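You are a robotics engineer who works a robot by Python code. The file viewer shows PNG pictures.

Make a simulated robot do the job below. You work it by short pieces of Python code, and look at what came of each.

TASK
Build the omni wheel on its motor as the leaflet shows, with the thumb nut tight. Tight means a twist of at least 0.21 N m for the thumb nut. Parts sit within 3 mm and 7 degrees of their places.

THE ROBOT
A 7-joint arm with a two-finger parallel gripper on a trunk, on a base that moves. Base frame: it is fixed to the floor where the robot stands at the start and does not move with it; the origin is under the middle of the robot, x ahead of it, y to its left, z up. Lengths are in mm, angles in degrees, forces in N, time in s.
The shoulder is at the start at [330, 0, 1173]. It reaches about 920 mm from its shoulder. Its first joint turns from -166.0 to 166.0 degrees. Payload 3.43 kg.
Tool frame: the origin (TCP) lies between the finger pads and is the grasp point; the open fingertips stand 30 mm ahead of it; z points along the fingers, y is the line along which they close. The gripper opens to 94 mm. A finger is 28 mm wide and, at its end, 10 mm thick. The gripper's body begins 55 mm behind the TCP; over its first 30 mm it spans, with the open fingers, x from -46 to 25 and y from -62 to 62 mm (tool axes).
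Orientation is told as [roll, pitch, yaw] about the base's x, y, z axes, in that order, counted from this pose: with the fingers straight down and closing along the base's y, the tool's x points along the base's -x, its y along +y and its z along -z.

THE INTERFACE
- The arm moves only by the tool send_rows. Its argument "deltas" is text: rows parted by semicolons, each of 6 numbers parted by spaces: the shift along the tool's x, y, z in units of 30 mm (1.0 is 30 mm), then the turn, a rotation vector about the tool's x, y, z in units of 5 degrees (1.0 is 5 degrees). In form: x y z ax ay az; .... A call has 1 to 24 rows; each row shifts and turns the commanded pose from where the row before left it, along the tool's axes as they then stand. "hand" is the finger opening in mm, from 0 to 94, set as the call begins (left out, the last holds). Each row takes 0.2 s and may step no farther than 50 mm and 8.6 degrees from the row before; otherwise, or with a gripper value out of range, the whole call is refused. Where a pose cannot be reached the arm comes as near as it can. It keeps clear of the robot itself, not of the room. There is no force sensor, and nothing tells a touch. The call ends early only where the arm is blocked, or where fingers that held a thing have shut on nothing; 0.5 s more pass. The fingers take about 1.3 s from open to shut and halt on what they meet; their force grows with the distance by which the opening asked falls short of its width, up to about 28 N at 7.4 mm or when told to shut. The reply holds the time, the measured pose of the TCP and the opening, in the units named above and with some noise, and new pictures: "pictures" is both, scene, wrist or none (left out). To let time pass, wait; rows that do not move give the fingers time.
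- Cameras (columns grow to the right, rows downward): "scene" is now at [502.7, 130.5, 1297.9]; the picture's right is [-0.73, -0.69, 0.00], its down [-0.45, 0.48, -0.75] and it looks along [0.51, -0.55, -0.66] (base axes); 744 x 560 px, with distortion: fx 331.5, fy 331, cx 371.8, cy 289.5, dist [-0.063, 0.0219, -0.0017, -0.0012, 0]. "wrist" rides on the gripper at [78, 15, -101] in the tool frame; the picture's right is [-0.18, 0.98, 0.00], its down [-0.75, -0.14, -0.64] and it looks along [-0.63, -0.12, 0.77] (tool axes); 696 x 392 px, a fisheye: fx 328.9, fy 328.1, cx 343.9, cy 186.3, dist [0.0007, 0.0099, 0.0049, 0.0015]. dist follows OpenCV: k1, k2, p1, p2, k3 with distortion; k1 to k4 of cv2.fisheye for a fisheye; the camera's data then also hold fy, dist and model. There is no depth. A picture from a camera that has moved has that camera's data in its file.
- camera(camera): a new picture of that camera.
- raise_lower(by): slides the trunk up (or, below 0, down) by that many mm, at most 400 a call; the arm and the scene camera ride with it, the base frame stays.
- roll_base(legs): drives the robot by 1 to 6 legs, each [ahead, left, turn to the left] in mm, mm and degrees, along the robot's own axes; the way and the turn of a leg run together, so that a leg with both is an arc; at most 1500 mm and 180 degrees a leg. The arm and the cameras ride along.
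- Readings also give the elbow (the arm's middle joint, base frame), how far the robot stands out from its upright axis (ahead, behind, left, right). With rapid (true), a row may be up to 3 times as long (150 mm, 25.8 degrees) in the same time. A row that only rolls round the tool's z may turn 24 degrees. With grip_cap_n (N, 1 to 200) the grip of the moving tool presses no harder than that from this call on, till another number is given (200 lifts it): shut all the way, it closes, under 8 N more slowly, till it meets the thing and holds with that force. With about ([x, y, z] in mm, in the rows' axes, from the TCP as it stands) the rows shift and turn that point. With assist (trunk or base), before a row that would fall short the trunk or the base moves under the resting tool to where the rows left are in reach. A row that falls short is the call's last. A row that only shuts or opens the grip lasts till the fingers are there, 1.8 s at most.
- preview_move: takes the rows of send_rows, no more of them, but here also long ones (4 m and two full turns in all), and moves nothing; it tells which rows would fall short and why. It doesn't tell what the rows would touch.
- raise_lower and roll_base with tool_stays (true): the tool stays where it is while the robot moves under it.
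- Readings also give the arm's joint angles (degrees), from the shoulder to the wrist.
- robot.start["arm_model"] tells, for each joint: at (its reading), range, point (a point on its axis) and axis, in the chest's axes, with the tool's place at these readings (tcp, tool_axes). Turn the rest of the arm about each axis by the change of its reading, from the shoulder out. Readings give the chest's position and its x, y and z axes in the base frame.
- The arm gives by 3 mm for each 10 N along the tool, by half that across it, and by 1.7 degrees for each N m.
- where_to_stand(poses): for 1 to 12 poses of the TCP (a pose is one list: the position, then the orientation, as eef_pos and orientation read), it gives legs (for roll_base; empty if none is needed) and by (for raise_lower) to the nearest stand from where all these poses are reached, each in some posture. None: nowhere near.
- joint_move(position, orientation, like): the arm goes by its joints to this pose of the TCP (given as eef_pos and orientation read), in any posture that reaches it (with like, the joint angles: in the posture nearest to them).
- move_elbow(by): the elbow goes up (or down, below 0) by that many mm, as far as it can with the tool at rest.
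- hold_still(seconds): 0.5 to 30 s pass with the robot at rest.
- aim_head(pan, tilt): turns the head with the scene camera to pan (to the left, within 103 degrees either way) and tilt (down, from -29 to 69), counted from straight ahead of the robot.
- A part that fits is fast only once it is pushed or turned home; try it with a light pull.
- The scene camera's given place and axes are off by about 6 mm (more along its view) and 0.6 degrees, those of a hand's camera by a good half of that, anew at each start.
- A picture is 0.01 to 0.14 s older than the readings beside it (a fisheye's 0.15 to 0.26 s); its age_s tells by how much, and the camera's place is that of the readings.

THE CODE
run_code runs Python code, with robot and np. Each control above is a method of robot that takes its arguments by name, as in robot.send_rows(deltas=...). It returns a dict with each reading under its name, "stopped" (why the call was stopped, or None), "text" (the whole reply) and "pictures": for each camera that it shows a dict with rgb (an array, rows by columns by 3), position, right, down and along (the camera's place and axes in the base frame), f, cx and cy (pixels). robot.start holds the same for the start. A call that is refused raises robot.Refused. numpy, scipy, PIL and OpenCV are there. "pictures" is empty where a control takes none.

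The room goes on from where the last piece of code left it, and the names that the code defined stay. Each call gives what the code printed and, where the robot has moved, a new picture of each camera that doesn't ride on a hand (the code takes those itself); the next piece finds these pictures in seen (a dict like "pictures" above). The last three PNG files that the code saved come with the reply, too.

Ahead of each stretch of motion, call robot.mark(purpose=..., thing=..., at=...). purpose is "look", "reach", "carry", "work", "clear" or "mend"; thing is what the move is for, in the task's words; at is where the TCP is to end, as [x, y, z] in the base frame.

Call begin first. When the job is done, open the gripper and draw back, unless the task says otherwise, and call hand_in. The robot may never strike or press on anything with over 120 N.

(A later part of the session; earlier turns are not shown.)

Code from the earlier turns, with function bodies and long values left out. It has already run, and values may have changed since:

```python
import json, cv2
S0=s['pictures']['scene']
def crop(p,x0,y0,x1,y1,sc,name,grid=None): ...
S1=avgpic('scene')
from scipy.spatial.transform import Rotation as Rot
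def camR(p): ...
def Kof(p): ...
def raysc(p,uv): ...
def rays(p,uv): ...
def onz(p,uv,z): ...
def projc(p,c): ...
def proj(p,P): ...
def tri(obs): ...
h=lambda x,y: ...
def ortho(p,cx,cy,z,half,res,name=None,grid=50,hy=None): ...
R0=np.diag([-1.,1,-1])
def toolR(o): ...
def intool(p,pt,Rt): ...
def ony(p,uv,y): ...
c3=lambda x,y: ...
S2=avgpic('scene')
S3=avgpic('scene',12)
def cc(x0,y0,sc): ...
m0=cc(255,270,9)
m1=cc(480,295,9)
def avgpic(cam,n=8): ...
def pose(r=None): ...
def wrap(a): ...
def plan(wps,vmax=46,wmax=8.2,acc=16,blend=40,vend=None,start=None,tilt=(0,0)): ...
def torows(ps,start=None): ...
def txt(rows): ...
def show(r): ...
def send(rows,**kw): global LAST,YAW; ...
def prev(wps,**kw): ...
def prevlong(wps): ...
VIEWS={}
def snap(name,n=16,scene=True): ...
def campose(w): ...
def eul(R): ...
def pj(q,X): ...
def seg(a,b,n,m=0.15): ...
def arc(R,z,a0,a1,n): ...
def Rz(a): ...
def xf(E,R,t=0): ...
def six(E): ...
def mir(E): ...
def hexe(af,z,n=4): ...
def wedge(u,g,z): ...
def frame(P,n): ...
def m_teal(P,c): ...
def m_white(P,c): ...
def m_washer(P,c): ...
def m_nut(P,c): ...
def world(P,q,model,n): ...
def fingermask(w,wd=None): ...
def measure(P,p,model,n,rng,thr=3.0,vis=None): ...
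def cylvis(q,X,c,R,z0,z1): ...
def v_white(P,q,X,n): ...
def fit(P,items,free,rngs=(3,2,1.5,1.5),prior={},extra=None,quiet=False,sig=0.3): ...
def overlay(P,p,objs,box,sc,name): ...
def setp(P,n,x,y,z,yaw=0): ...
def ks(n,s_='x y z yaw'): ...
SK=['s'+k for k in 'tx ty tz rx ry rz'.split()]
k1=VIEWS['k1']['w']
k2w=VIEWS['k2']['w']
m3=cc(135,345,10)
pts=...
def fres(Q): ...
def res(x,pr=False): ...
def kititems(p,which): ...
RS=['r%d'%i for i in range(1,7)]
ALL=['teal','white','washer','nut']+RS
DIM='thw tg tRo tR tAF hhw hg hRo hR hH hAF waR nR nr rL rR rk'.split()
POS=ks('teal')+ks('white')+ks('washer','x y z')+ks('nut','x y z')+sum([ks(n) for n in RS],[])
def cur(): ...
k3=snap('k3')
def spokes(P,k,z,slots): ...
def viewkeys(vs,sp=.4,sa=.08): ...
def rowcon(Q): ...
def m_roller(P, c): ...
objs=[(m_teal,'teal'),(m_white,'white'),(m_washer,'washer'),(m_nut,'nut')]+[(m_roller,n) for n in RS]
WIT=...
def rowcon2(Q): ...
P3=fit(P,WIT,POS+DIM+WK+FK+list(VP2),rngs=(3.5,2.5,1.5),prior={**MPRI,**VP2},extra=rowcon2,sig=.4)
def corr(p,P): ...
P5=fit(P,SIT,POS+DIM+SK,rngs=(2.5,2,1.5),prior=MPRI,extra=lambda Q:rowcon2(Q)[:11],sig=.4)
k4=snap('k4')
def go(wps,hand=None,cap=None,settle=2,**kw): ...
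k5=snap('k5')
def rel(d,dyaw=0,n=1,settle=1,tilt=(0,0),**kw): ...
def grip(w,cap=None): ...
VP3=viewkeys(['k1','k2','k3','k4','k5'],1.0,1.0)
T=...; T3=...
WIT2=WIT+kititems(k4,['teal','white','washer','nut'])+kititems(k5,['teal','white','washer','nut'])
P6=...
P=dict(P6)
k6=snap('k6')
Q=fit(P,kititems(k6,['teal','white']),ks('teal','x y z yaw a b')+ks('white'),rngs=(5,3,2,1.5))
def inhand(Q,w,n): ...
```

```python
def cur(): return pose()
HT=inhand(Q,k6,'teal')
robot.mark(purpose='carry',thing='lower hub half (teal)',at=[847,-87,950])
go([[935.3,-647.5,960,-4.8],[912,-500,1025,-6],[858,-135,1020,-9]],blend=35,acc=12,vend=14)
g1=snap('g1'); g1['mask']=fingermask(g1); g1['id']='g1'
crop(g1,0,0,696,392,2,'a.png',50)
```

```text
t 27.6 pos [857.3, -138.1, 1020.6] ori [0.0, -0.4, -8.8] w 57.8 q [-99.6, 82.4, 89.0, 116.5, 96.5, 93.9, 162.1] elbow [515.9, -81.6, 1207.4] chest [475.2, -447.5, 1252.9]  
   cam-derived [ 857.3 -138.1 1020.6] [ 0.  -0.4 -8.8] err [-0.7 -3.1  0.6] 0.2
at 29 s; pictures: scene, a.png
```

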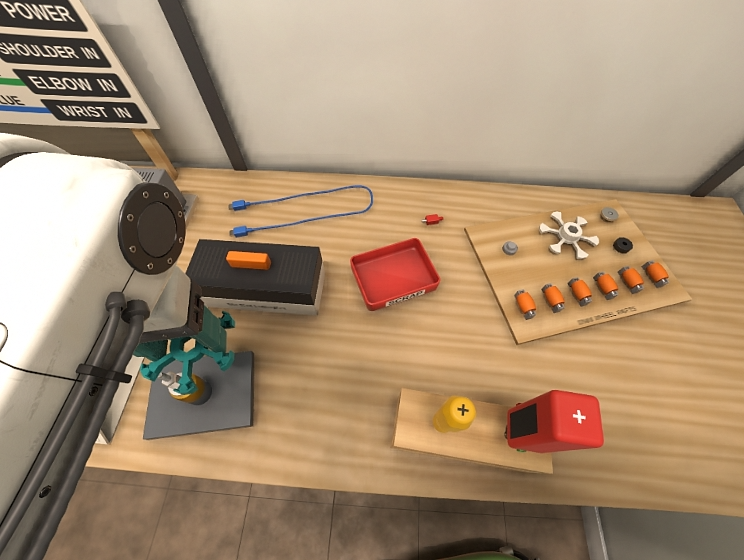

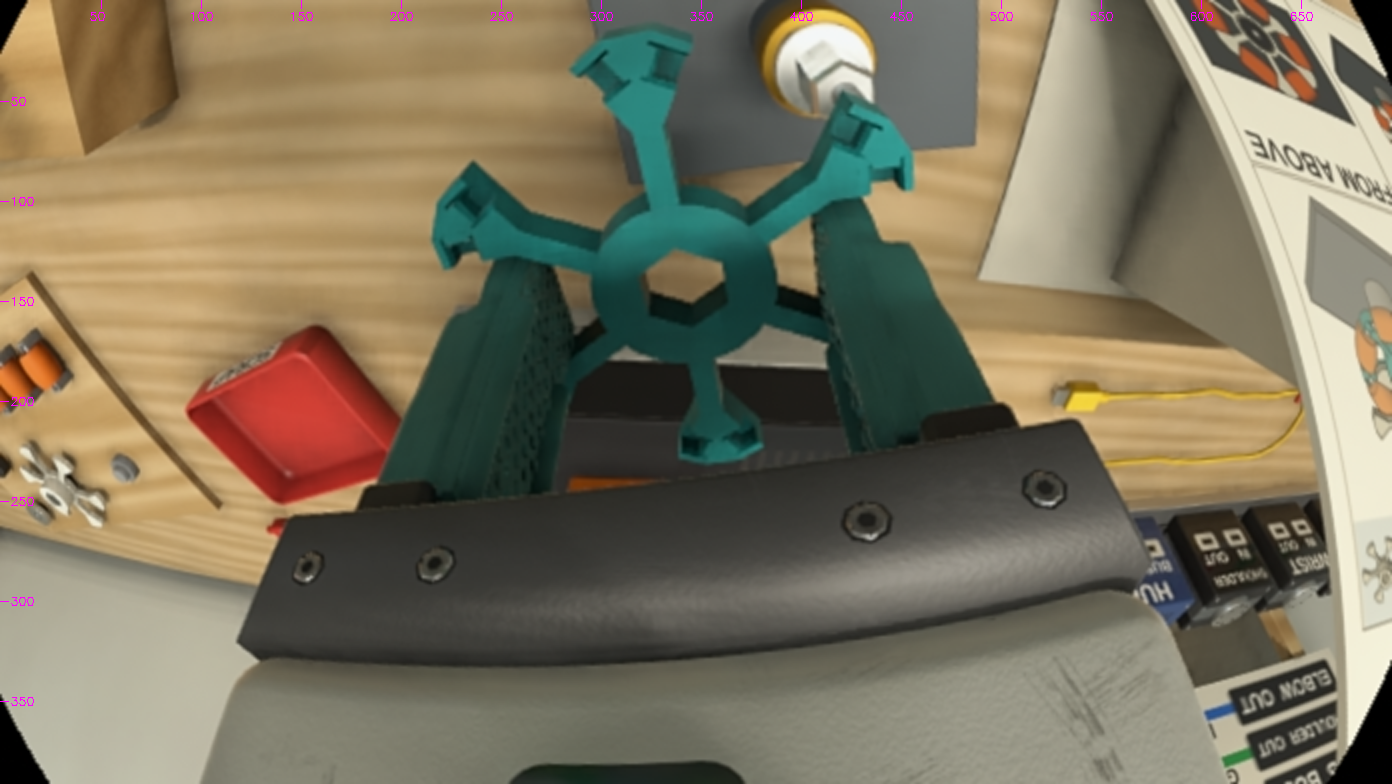

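```python
def m_motor(P,c):
    a,b,z=P['pa'],P['pb'],P['pz']
    pl=xf(np.vstack([seg([a,-b,z],[a,b,z],20,.05),seg([-a,-b,z],[-a,b,z],20,.05),seg([-a,b,z],[a,b,z],16,.05),seg([-a,-b,z],[a,-b,z],16,.05)]),Rz(P['pyaw']))
    return np.vstack([hexe(P['mAF'],0,5),arc(P['mfR'],P['mfz'],0,350,36),arc(P['mpR'],P['mpz'],0,330,12),pl])
def v_motor(P,q,X,n):
    c=(P[n+'.x'],P[n+'.y']); z=P[n+'.z']
    return cylvis(q,X,c,5,z,z+P['mpz']-1)&cylvis(q,X,c,10.5,z+P['mfz'],z-1.5)&cylvis(q,X,c,20,z+P['pz'],z+P['mfz']-2)
def tealvis(P,q,X,n='teal',th=10,m=2):
    R,t=frame(P,n); c=R.T@(q['position']-t); Y=(X-t)@R; ok=np.ones(len(X),bool)
    for z in np.linspace(-th,0,5):
        s_=(z-Y[:,2])/(c[2]-Y[:,2]); Z=Y+(c-Y)*s_[:,None]; r=np.hypot(Z[:,0],Z[:,1]); a=abs((np.degrees(np.arctan2(Z[:,1],Z[:,0]))+30)%60-30)
        ins=((r<20+m)|(r*np.sin(np.radians(a))<3+m)|(r*np.sin(np.radians(30-a))>15.6-m))&(r<55+m)&(r*np.cos(np.radians(30-a))>8.6-m/2)
        ok&=~(ins&(s_>0))
    return ok
def v_motor_t(P,q,X,n): return v_motor(P,q,X,n)&tealvis(P,q,X,q.get('teal','teal'))
P.update(pa=60,pb=75,pz=-92,pyaw=0,mAF=16,mfR=14,mfz=-26,mpR=3.5,mpz=19)
X,_=tri([(corr(p,P),uv) for p,uv in pts['pin']]); print(X)
for a,b,c in [(m0(68,515),m1(131,296),m3(193,181)),(m0(319,880),m1(192,763),m3(76,930)),(m0(997,508),m1(1090,878),m3(1150,797)),(m0(706,213),m1(911,387),m3(1161,63))]:
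    print(tri([(corr(S0,P),a),(corr(S1,P),b),(corr(S3,P),c)]))
crop(g1,350,0,470,90,10,'a.png',10)
crop(VIEWS['g1']['s'],125,290,265,445,7,'b.png',10)
prevlong([[847,-87,1010,-9.5],[847,-87,945,-9.5]])
```

```text
[846.72 -89.05 968.97]
(array([912.98, -25.19, 863.66]), [array([-0.1, -0.3]), array([-0.1,  0.3]), array([0., 0.])])
(array([806.67,  -6.78, 863.38]), [array([-0.6, -0.5]), array([-0. ,  0.3]), array([0.4, 0.4])])
(array([ 780.59, -152.89,  863.79]), [array([-0.2, -0.3]), array([0.1, 0.5]), array([-0. , -0.1])])
(array([ 886.43, -171.38,  865.08]), [array([ 0. , -0.1]), array([0. , 0.3]), array([-0.1, -0.2])])
every row is in reach
at 31 s; pictures: scene, a.png, b.png
```

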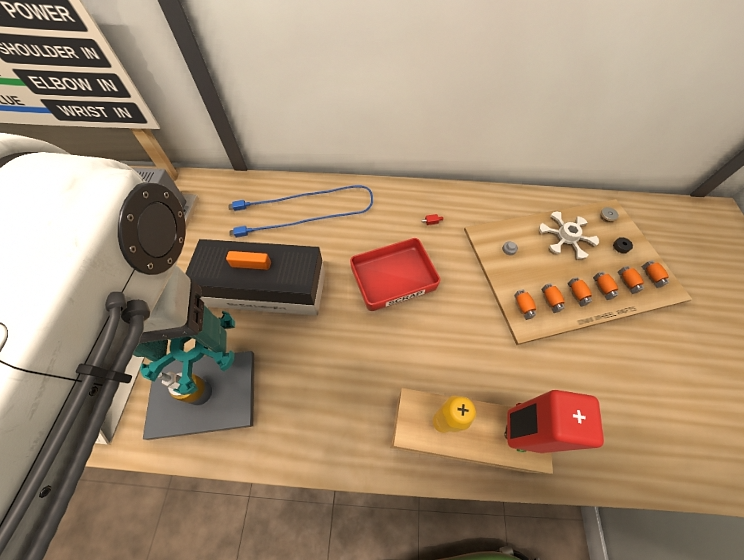

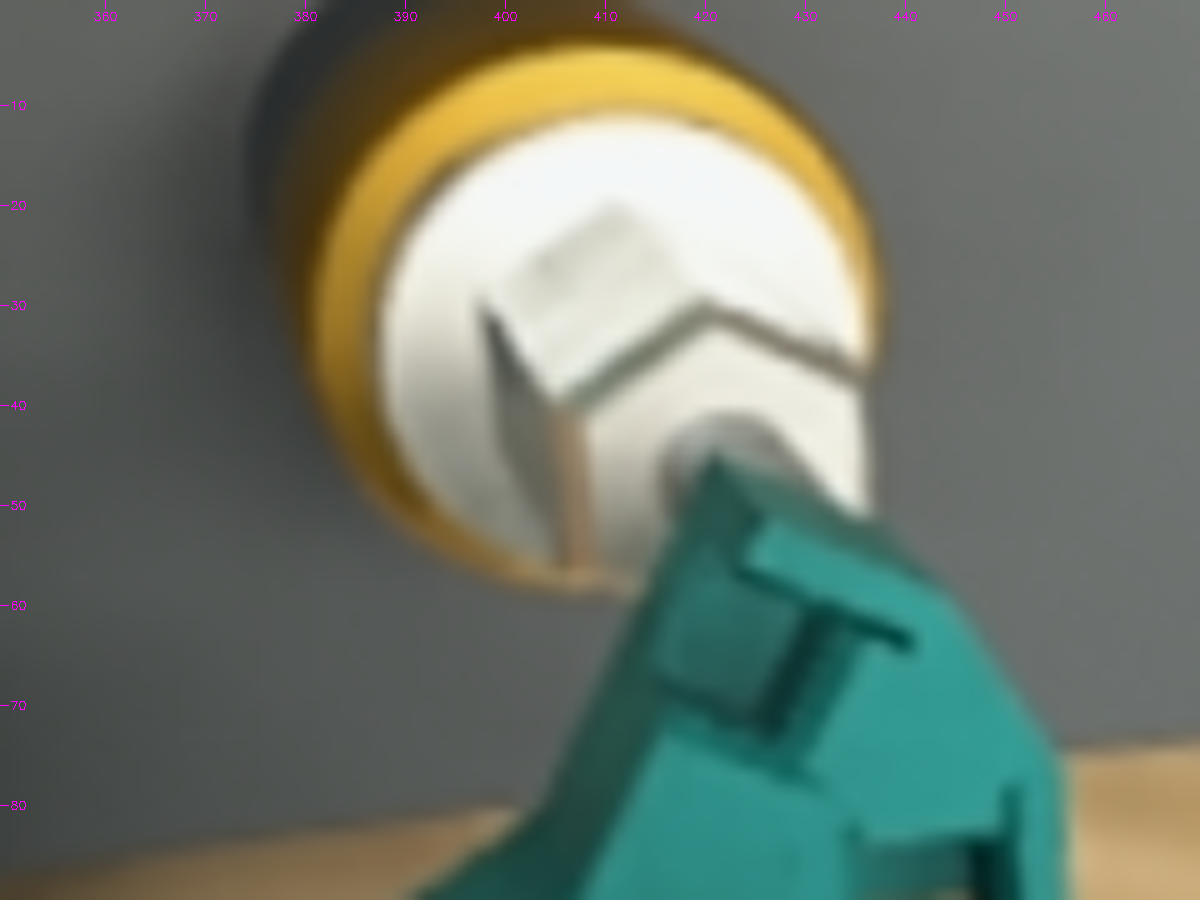

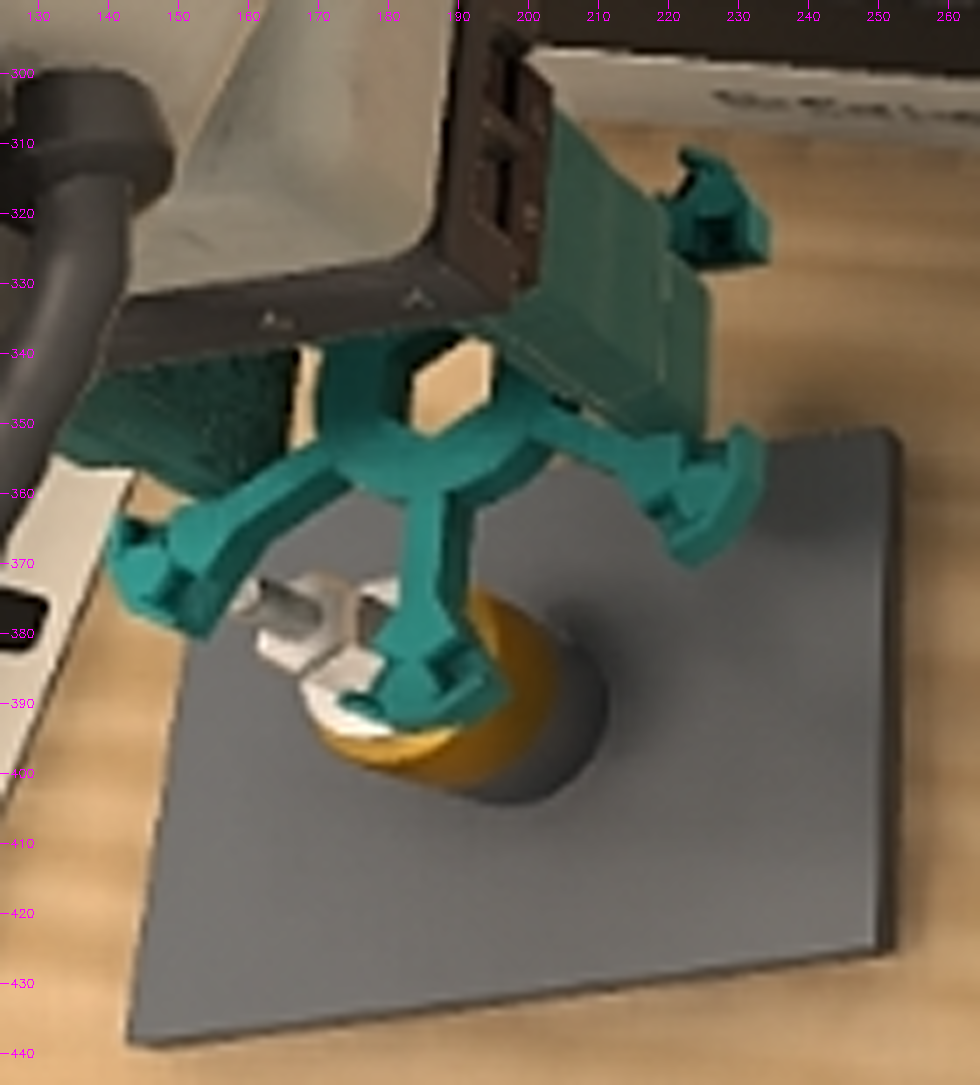

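```python
P.update(pa=54,pb=74,pz=-86,pyaw=0,mAF=15,mfR=14,mfz=-26,mpR=3.3,mpz=19); setp(P,'motor',846.7,-89,950,-10)
MD='pa pb pz pyaw mAF mfR mfz mpR mpz'.split()
Q=fit(P,[(p,m_motor,'motor',v_motor) for p in (S0,S1,S2,S3)],ks('motor')+MD,rngs=(3,2,1.5,1.5))
overlay(Q,S3,[(m_motor,'motor')],(135,345,265,445),10,'a.png')
def placeinhand(P,w,n,H):
    t,R=campose(w); Rl=R@R0; X=t+Rl@H[0]; Ro=Rl@Rot.from_euler('xyz',H[1],degrees=True).as_matrix()
    yaw=np.degrees(np.arctan2(Ro[1,0],Ro[0,0])); ab=np.degrees(Rot.from_matrix(Ro@Rz(-yaw)).as_rotvec())
    setp(P,n,*X,yaw); P[n+'.a'],P[n+'.b']=ab[:2]
placeinhand(Q,g1,'teal',HT)
Q=fit(Q,[(g1,m_teal,'teal')],ks('teal','x y z yaw a b')); HT=inhand(Q,g1,'teal'); print(HT)
Q2=fit(Q,[(g1,m_motor,'motor',v_motor_t)],ks('motor'),rngs=(5,3,2,1.5))
overlay(Q2,g1,[(m_motor,'motor'),(m_teal,'teal')],(200,0,520,240),4,'b.png')
overlay(Q2,VIEWS['g1']['s'],[(m_motor,'motor'),(m_teal,'teal')],(125,290,265,445),7,'c.png')
```

```text
motor.x=846.41(0.04)  motor.y=-89.13(0.04)  motor.z=950.53(0.13)  motor.yaw=-10.38(1.63)  pa=55.06(0.07)  pb=74.53(0.05)  pz=-86.11(0.15)  pyaw=0.29(1.63)  mAF=14.98(0.10)  mfR=14.82(0.05)  mfz=-27.80(0.18)  mpR=2.89(0.06)  mpz=18.81(0.18)
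fit px: [('motor', 107, 0.39), ('motor', 122, 0.52), ('motor', 106, 0.17), ('motor', 133, 0.18)]
teal.x=859.38(0.05)  teal.y=-138.73(0.03)  teal.z=1001.13(0.09)  teal.yaw=-8.85(0.05)  teal.a=-0.37(0.15)  teal.b=-0.15(0.12)
fit px: [('teal', 129, 0.25)]
(array([  0.67,   0.07, -18.83]), array([-0.36,  0.26, -0.02]))
motor.x=846.53(0.09)  motor.y=-89.40(0.06)  motor.z=949.98(0.27)  motor.yaw=-10.52(0.14)
fit px: [('motor', 56, 0.21)]
at 31 s; pictures: a.png, b.png, c.png
```

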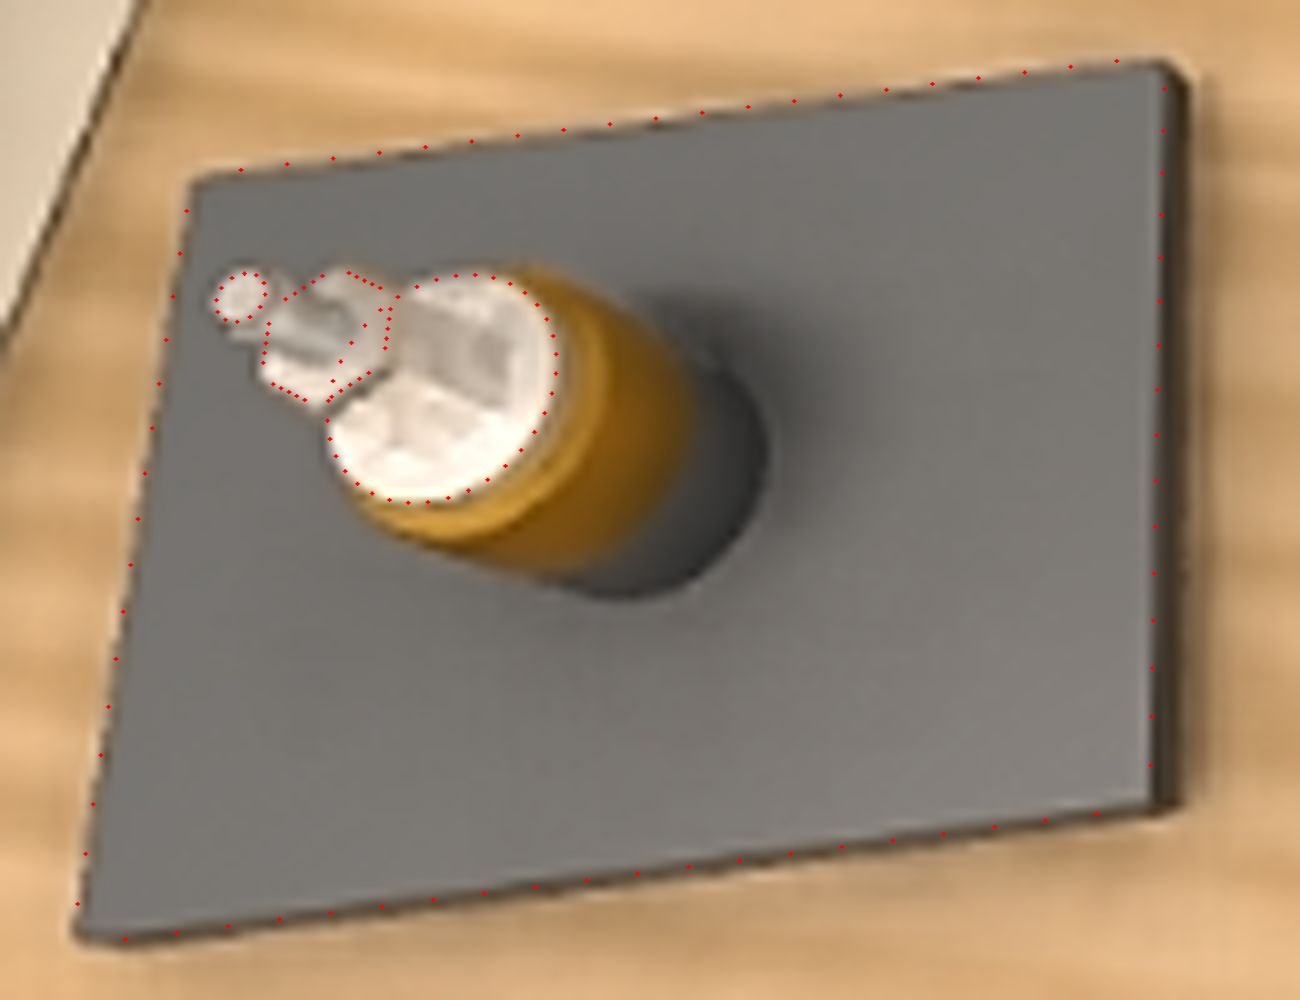

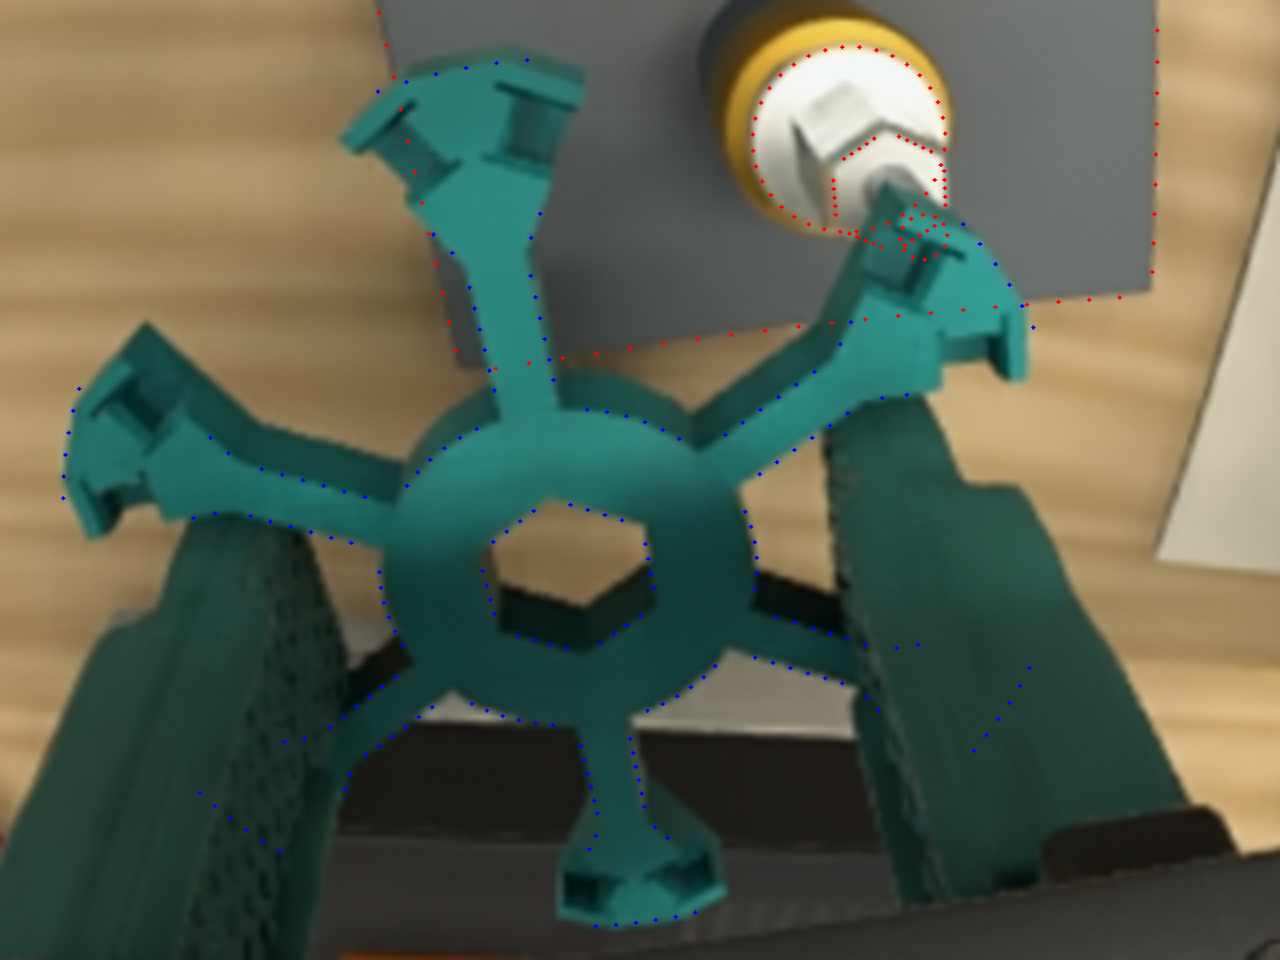

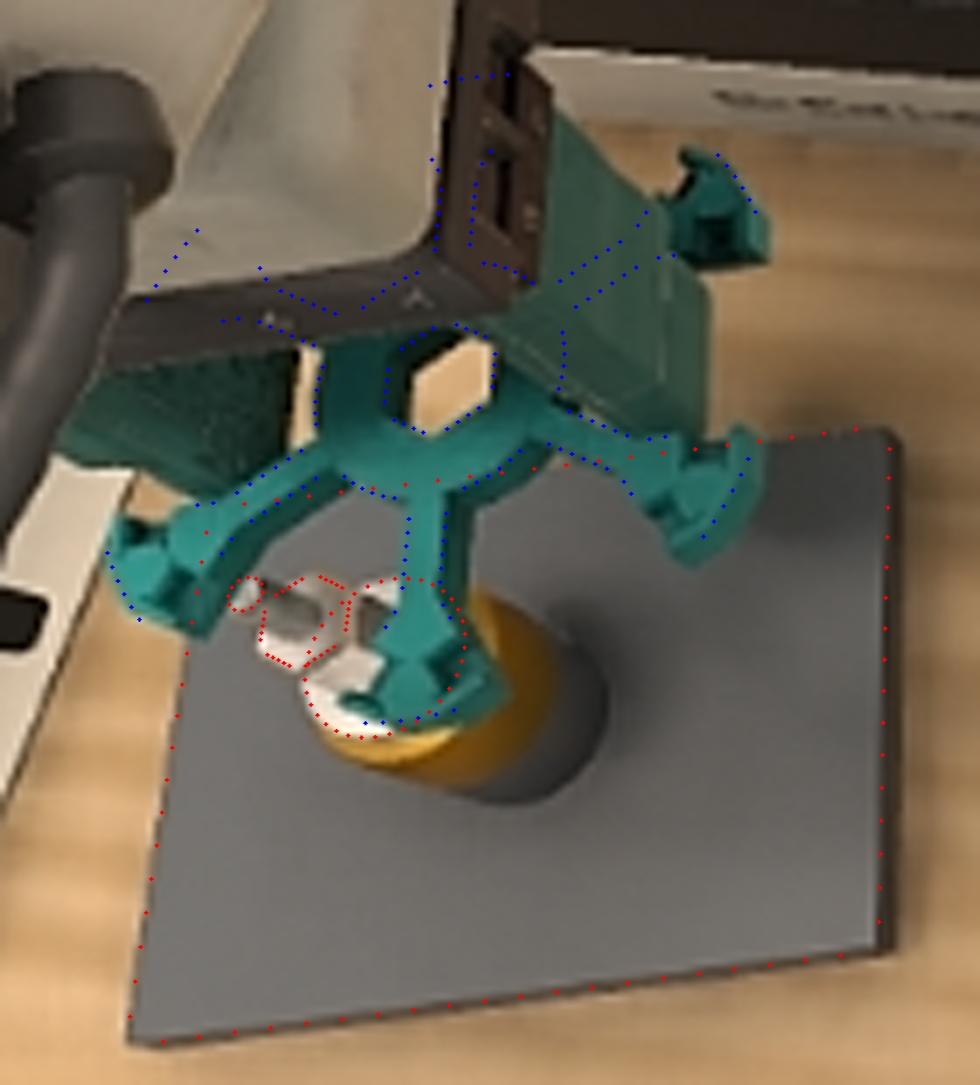

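```python
P=dict(Q)
p0=pose()[0]; d=np.array([846.5-P['teal.x'],-89.3-P['teal.y']]); x,y=p0[:2]+d
go([[x,y,1008,-10.1],[x,y,984,-10.1]],blend=8,acc=14,vend=8)
def look(name):
    w=snap(name); w['mask']=fingermask(w); w['id']=name; return w,VIEWS[name]['s']
def handmask(P,s_,w):
    t,R=campose(w); q=corr(s_,P); m=np.zeros(s_['rgb'].shape[:2],np.uint8); wd=w['width']
    boxes=[[(-48,27),(-64,64),(-260,-53)],[(55,112),(-10,40),(-150,-85)],[(20,80),(-5,35),(-170,-100)]]
    for sg in (1,-1): boxes+=[[(-15,15),(sg*(wd/2-1),sg*(wd/2+19)),(-60,9)],[(-15,15),(sg*(wd/2-1),sg*(wd/2+11)),(9,31)]]
    for b in boxes:
        X=np.array([[x,y,z] for x in b[0] for y in b[1] for z in b[2]])@R.T+t
        cv2.fillConvexPoly(m,cv2.convexHull(pj(q,X).round().astype(np.int32)),1)
    s_['mask']=m
def checkteal(name):
    w,s_=look(name); Q=dict(P); placeinhand(Q,w,'teal',HT)
    Q=fit(Q,[(w,m_teal,'teal')],ks('teal','x y z yaw a b')); print('in hand',inhand(Q,w,'teal'))
    Q2=fit(Q,[(w,m_motor,'motor',v_motor_t)],ks('motor'),rngs=(5,3,2,1.5),prior={'motor.z':(P['motor.z'],1)})
    print('WRIST hub-motor',[round(Q2['teal.'+k]-Q2['motor.'+k],2) for k in ('x','y','z','yaw')])
    overlay(Q2,w,[(m_motor,'motor'),(m_teal,'teal')],(200,0,520,240),4,'a.png')
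    handmask(P,s_,w)
    Q3=fit(Q,[(s_,m_teal,'teal'),(s_,m_motor,'motor',v_motor_t)],ks('teal')+ks('motor','x y'),rngs=(2,1.5),prior={'teal.z':(Q['teal.z'],.5)})
    print('SCENE hub-motor',[round(Q3['teal.'+k]-Q3['motor.'+k],2) for k in ('x','y','z','yaw')])
    overlay(Q3,s_,[(m_motor,'motor'),(m_teal,'teal')],(100,300,265,445),7,'b.png')
    return Q2,Q3
Q2,Q3=checkteal('g2')
```

```text
t 34.6 pos [845.7, -86.8, 985.3] ori [0.2, 0.0, -10.4] w 57.8 q [-102.3, 80.2, 92.0, 110.2, 100.2, 91.4, 172.3] elbow [498.6, -83.5, 1186.6] chest [475.0, -448.2, 1252.1]  
   cam-derived [845.7 -86.8 985.3] [  0.2   0.  -10.4] err [1.28 1.87 1.3 ] -0.3
teal.x=846.50(0.05)  teal.y=-86.55(0.03)  teal.z=965.69(0.08)  teal.yaw=-10.29(0.06)  teal.a=0.16(0.15)  teal.b=0.13(0.11)
fit px: [('teal', 136, 0.28)]
in hand (array([  0.7 ,   0.07, -18.89]), array([-0.04,  0.32,  0.08]))
motor.x=846.29(0.09)  motor.y=-88.46(0.07)  motor.z=950.61(0.16)  motor.yaw=-10.52(0.10)
fit px: [('motor', 39, 0.33)]
WRIST hub-motor [np.float64(0.21), np.float64(1.9), np.float64(15.08), np.float64(0.24)]
teal.x=846.22(0.18)  teal.y=-87.39(0.25)  teal.z=965.96(0.43)  teal.yaw=-10.48(0.20)  motor.x=845.10(0.09)  motor.y=-88.65(0.10)
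fit px: [('teal', 63, 0.17), ('motor', 55, 0.16)]
SCENE hub-motor [np.float64(1.12), np.float64(1.26), np.float64(15.43), np.float64(-0.11)]
at 36 s; pictures: scene, a.png, b.png
```

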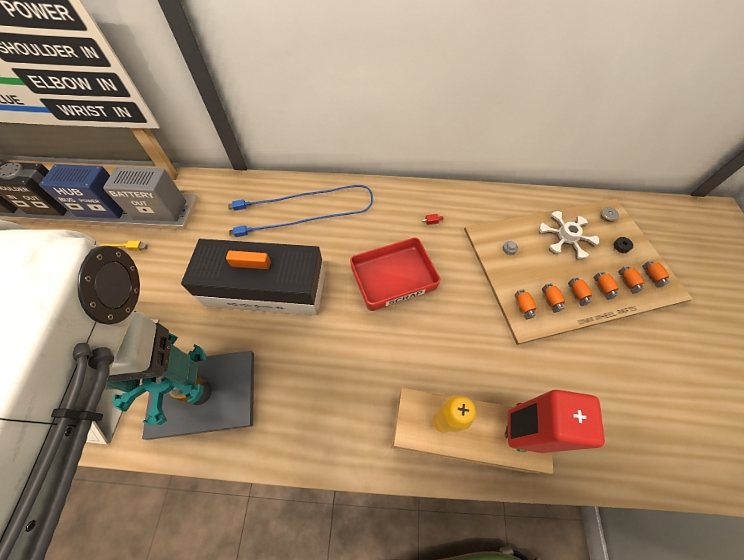

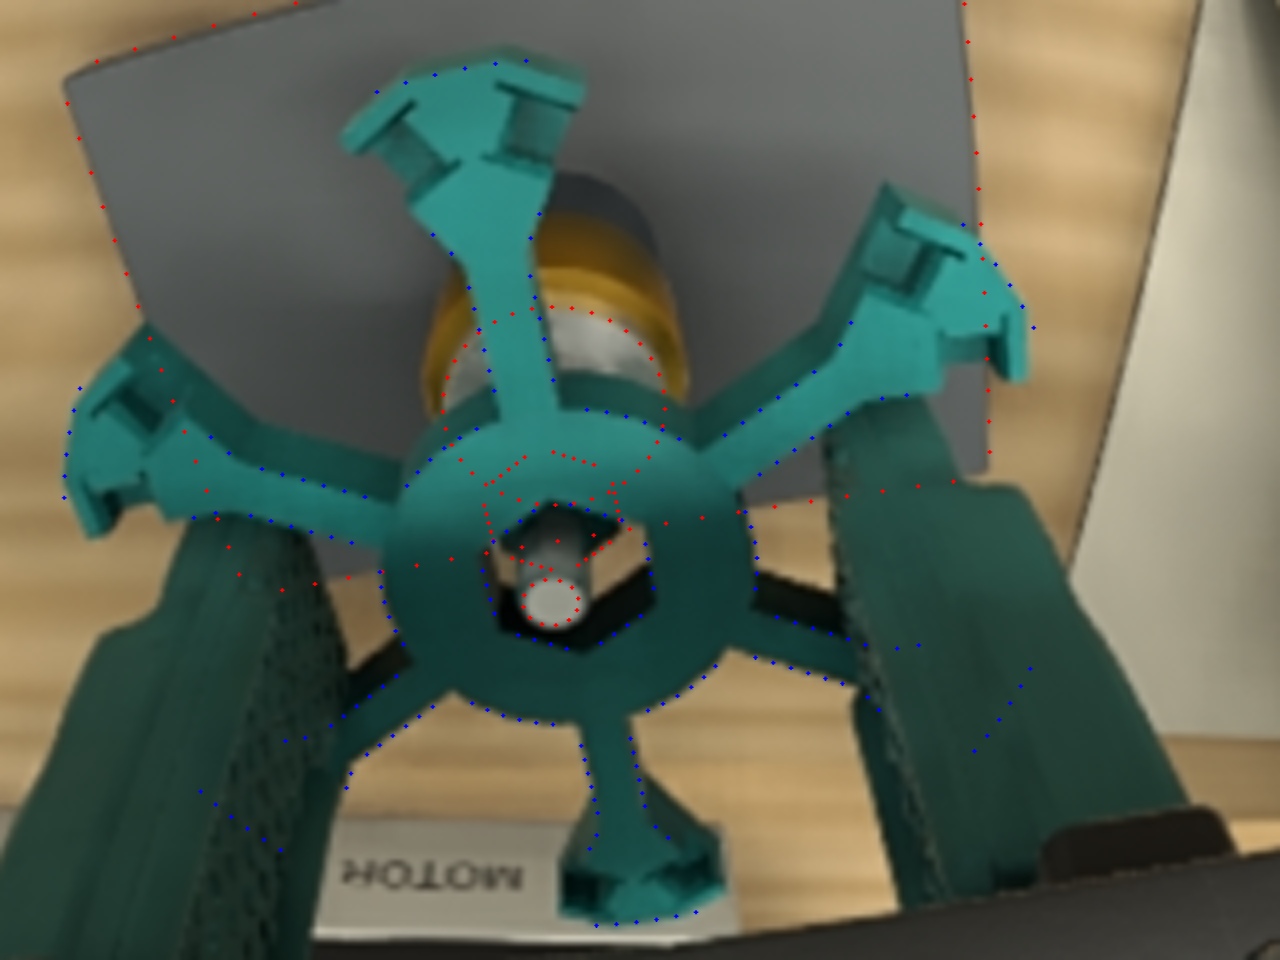

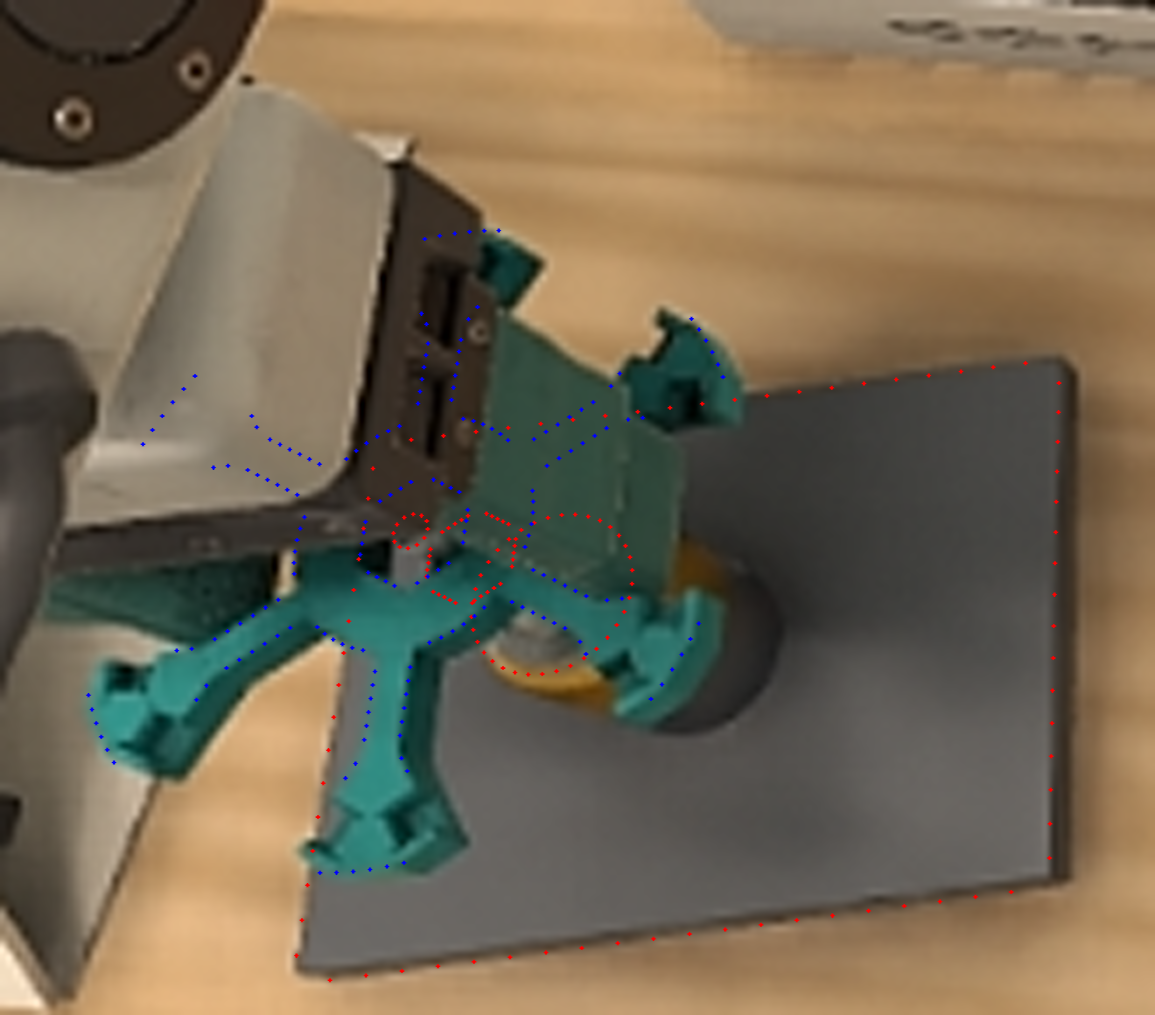

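```python
rel([-0.4,-1.8,-3.5],0.1,n=1,settle=2)
Q2,Q3=checkteal('g3')
```

```text
t 38.8 pos [845.4, -87.7, 980.7] ori [0.2, 0.0, -10.4] w 57.8 q [-102.4, 79.9, 92.4, 110.5, 100.6, 91.2, 172.1] elbow [497.0, -81.0, 1182.4] chest [475.0, -448.2, 1252.1]  
   cam-derived [845.4 -87.7 980.7] [  0.2   0.  -10.4]
teal.x=845.45(0.05)  teal.y=-88.15(0.03)  teal.z=963.05(0.09)  teal.yaw=-10.26(0.05)  teal.a=0.28(0.14)  teal.b=0.10(0.11)
fit px: [('teal', 137, 0.35)]
in hand (array([  0.68,   0.07, -18.86]), array([-0.04,  0.37,  0.07]))
motor.x=845.93(0.10)  motor.y=-88.04(0.07)  motor.z=951.20(0.16)  motor.yaw=-10.50(0.11)
fit px: [('motor', 38, 0.38)]
WRIST hub-motor [np.float64(-0.48), np.float64(-0.11), np.float64(11.85), np.float64(0.24)]
teal.x=845.52(0.17)  teal.y=-89.42(0.26)  teal.z=963.10(0.43)  teal.yaw=-10.29(0.21)  motor.x=845.15(0.10)  motor.y=-88.71(0.10)
fit px: [('teal', 62, 0.17), ('motor', 55, 0.19)]
SCENE hub-motor [np.float64(0.37), np.float64(-0.72), np.float64(12.57), np.float64(0.09)]
at 40 s; pictures: scene, a.png, b.png
```

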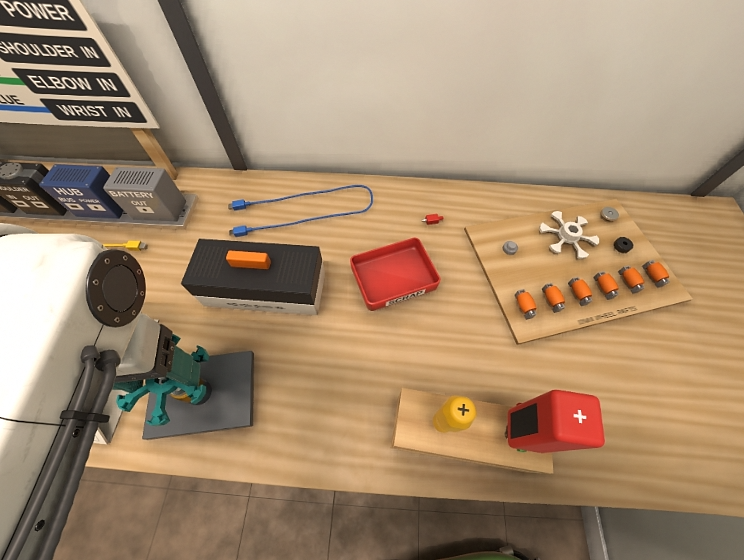

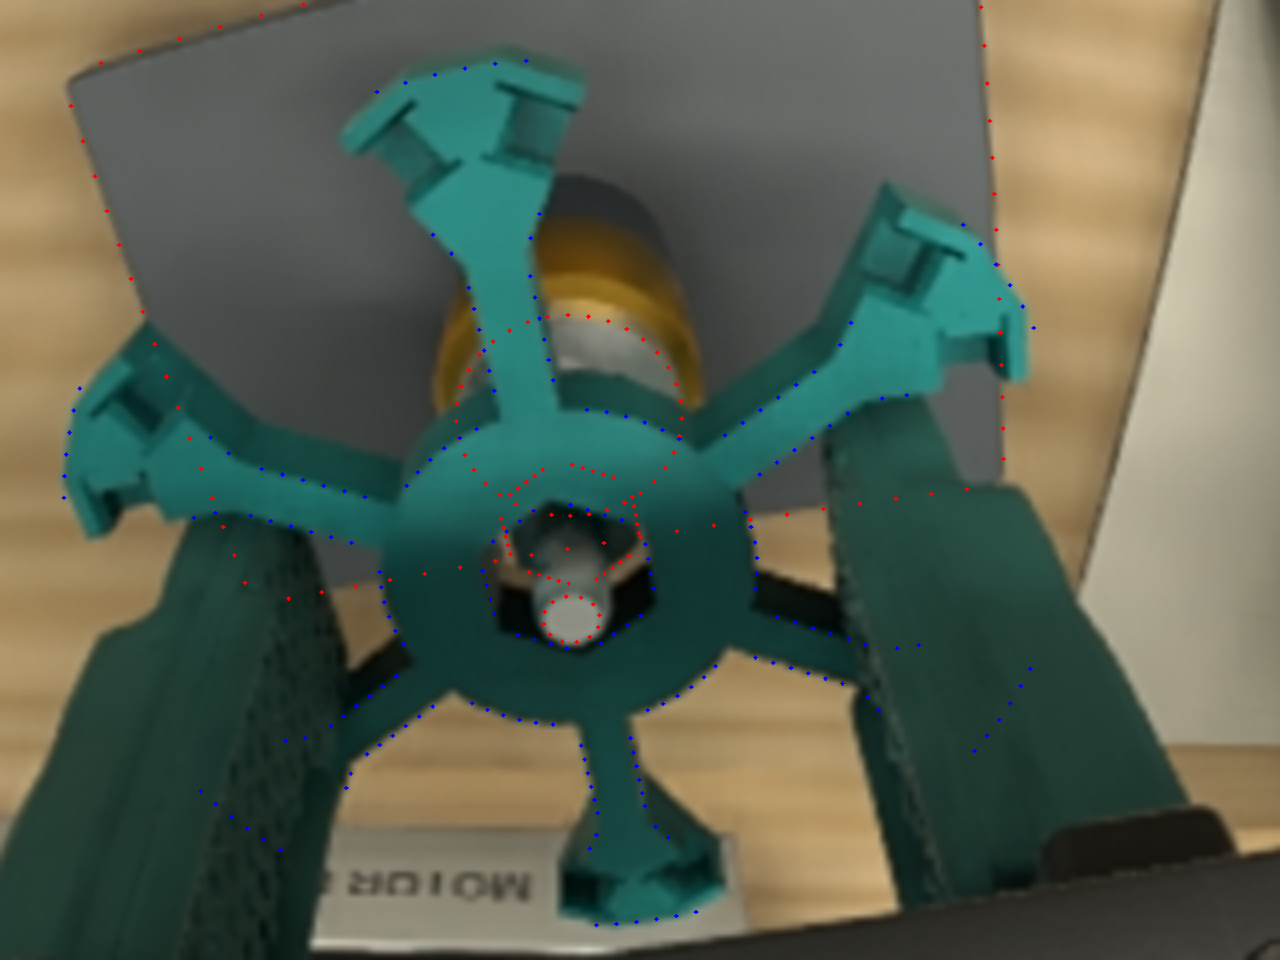

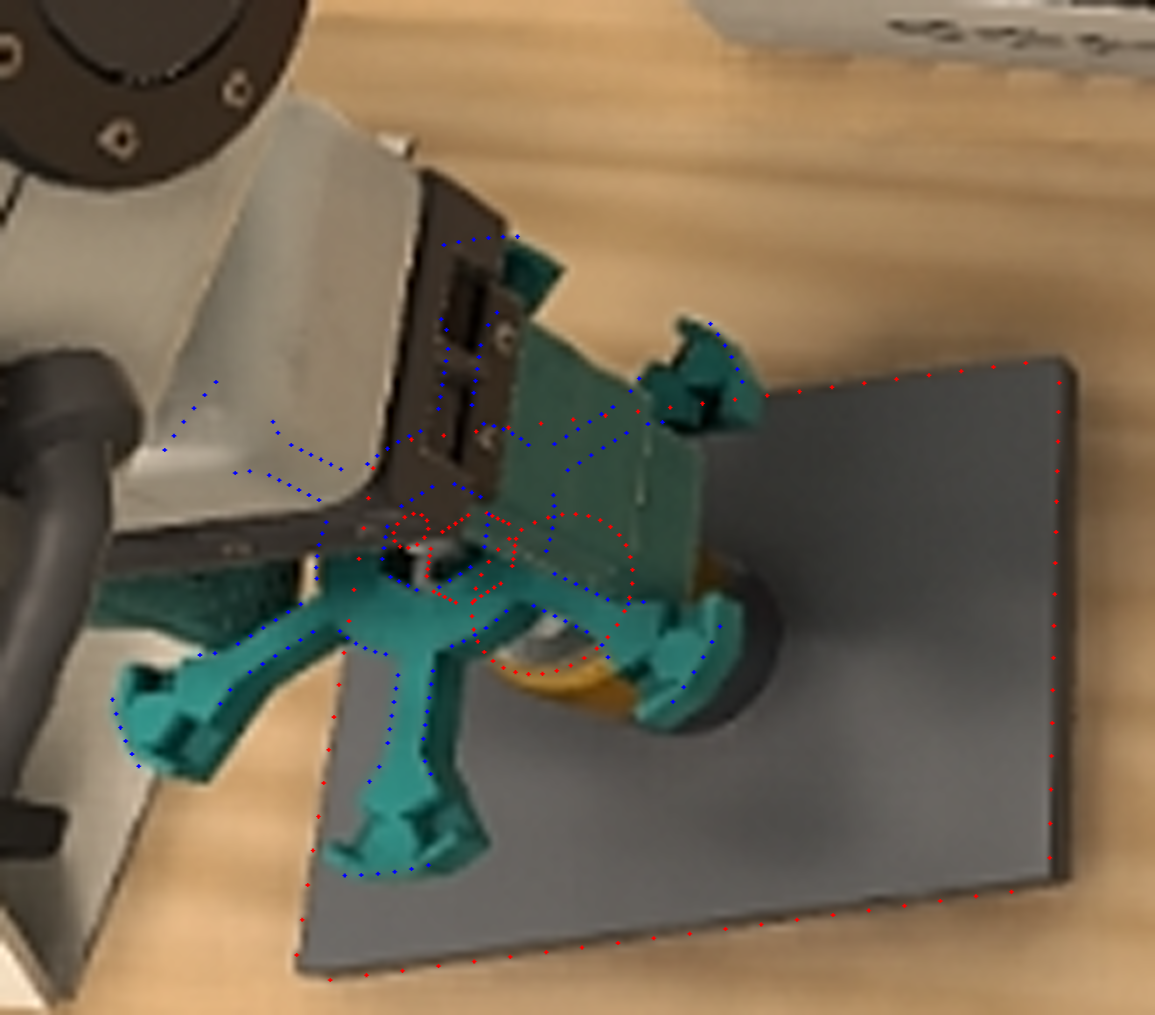

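```python
rel([0.25,0.2,-9],0,n=3,settle=1)
Q2,Q3=checkteal('g4')
dz=Q2['teal.z']-Q2['motor.z']; H=inhand(Q2,VIEWS['g4']['w'],'teal')
if dz<4.5 and abs(H[0][2]+18.86)<.4 and max(abs(H[1]))<1.5:
    rel([0,0,-(dz+19.0)],0,n=4,settle=2)
    Q2,Q3=checkteal('g5')
```

```text
t 43.1 pos [845.2, -88.5, 972.6] ori [0.2, 0.0, -10.4] w 57.7 q [-102.2, 79.4, 93.2, 109.9, 101.4, 90.6, 172.2] elbow [499.0, -82.0, 1181.1] chest [475.1, -448.2, 1252.0]  
   cam-derived [845.2 -88.5 972.6] [  0.2   0.  -10.4]
teal.x=846.44(0.05)  teal.y=-86.75(0.03)  teal.z=953.95(0.09)  teal.yaw=-10.27(0.05)  teal.a=0.20(0.15)  teal.b=0.22(0.11)
fit px: [('teal', 133, 0.36)]
in hand (array([  0.65,   0.08, -18.84]), array([-0.08,  0.38,  0.03]))
motor.x=846.66(0.09)  motor.y=-87.02(0.05)  motor.z=949.62(0.15)  motor.yaw=-9.64(0.10)
fit px: [('motor', 45, 0.37)]
WRIST hub-motor [np.float64(-0.23), np.float64(0.27), np.float64(4.33), np.float64(-0.64)]
teal.x=846.76(0.17)  teal.y=-88.81(0.26)  teal.z=954.07(0.43)  teal.yaw=-10.27(0.21)  motor.x=845.21(0.10)  motor.y=-88.72(0.10)
fit px: [('teal', 63, 0.19), ('motor', 57, 0.31)]
SCENE hub-motor [np.float64(1.55), np.float64(-0.1), np.float64(3.54), np.float64(0.11)]
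t 47.1 pos [844.8, -88.4, 950.7] ori [0.1, 0.1, -10.5] w 57.7 q [-101.9, 78.8, 96.1, 108.8, 102.8, 88.1, 172.5] elbow [501.3, -84.7, 1177.8] chest [474.7, -448.3, 1252.5]  
   cam-derived [844.8 -88.4 950.7] [  0.1   0.1 -10.5]
teal.x=846.90(0.05)  teal.y=-88.72(0.03)  teal.z=932.42(0.09)  teal.yaw=-10.31(0.05)  teal.a=0.16(0.15)  teal.b=0.37(0.11)
fit px: [('teal', 127, 0.31)]
in hand (array([  0.61,   0.09, -18.79]), array([-0.02,  0.43,  0.07]))
motor.x=847.02(0.08)  motor.y=-88.93(0.05)  motor.z=949.73(0.12)  motor.yaw=-9.85(0.09)
fit px: [('motor', 53, 0.41)]
WRIST hub-motor [np.float64(-0.12), np.float64(0.22), np.float64(-17.31), np.float64(-0.46)]
teal.x=846.80(0.18)  teal.y=-88.89(0.23)  teal.z=932.41(0.45)  teal.yaw=-10.18(0.23)  motor.x=845.06(0.11)  motor.y=-88.72(0.11)
fit px: [('teal', 62, 0.19), ('motor', 42, 0.19)]
SCENE hub-motor [np.float64(1.74), np.float64(-0.17), np.float64(-18.11), np.float64(0.19)]
at 49 s; pictures: scene, a.png, b.png
```

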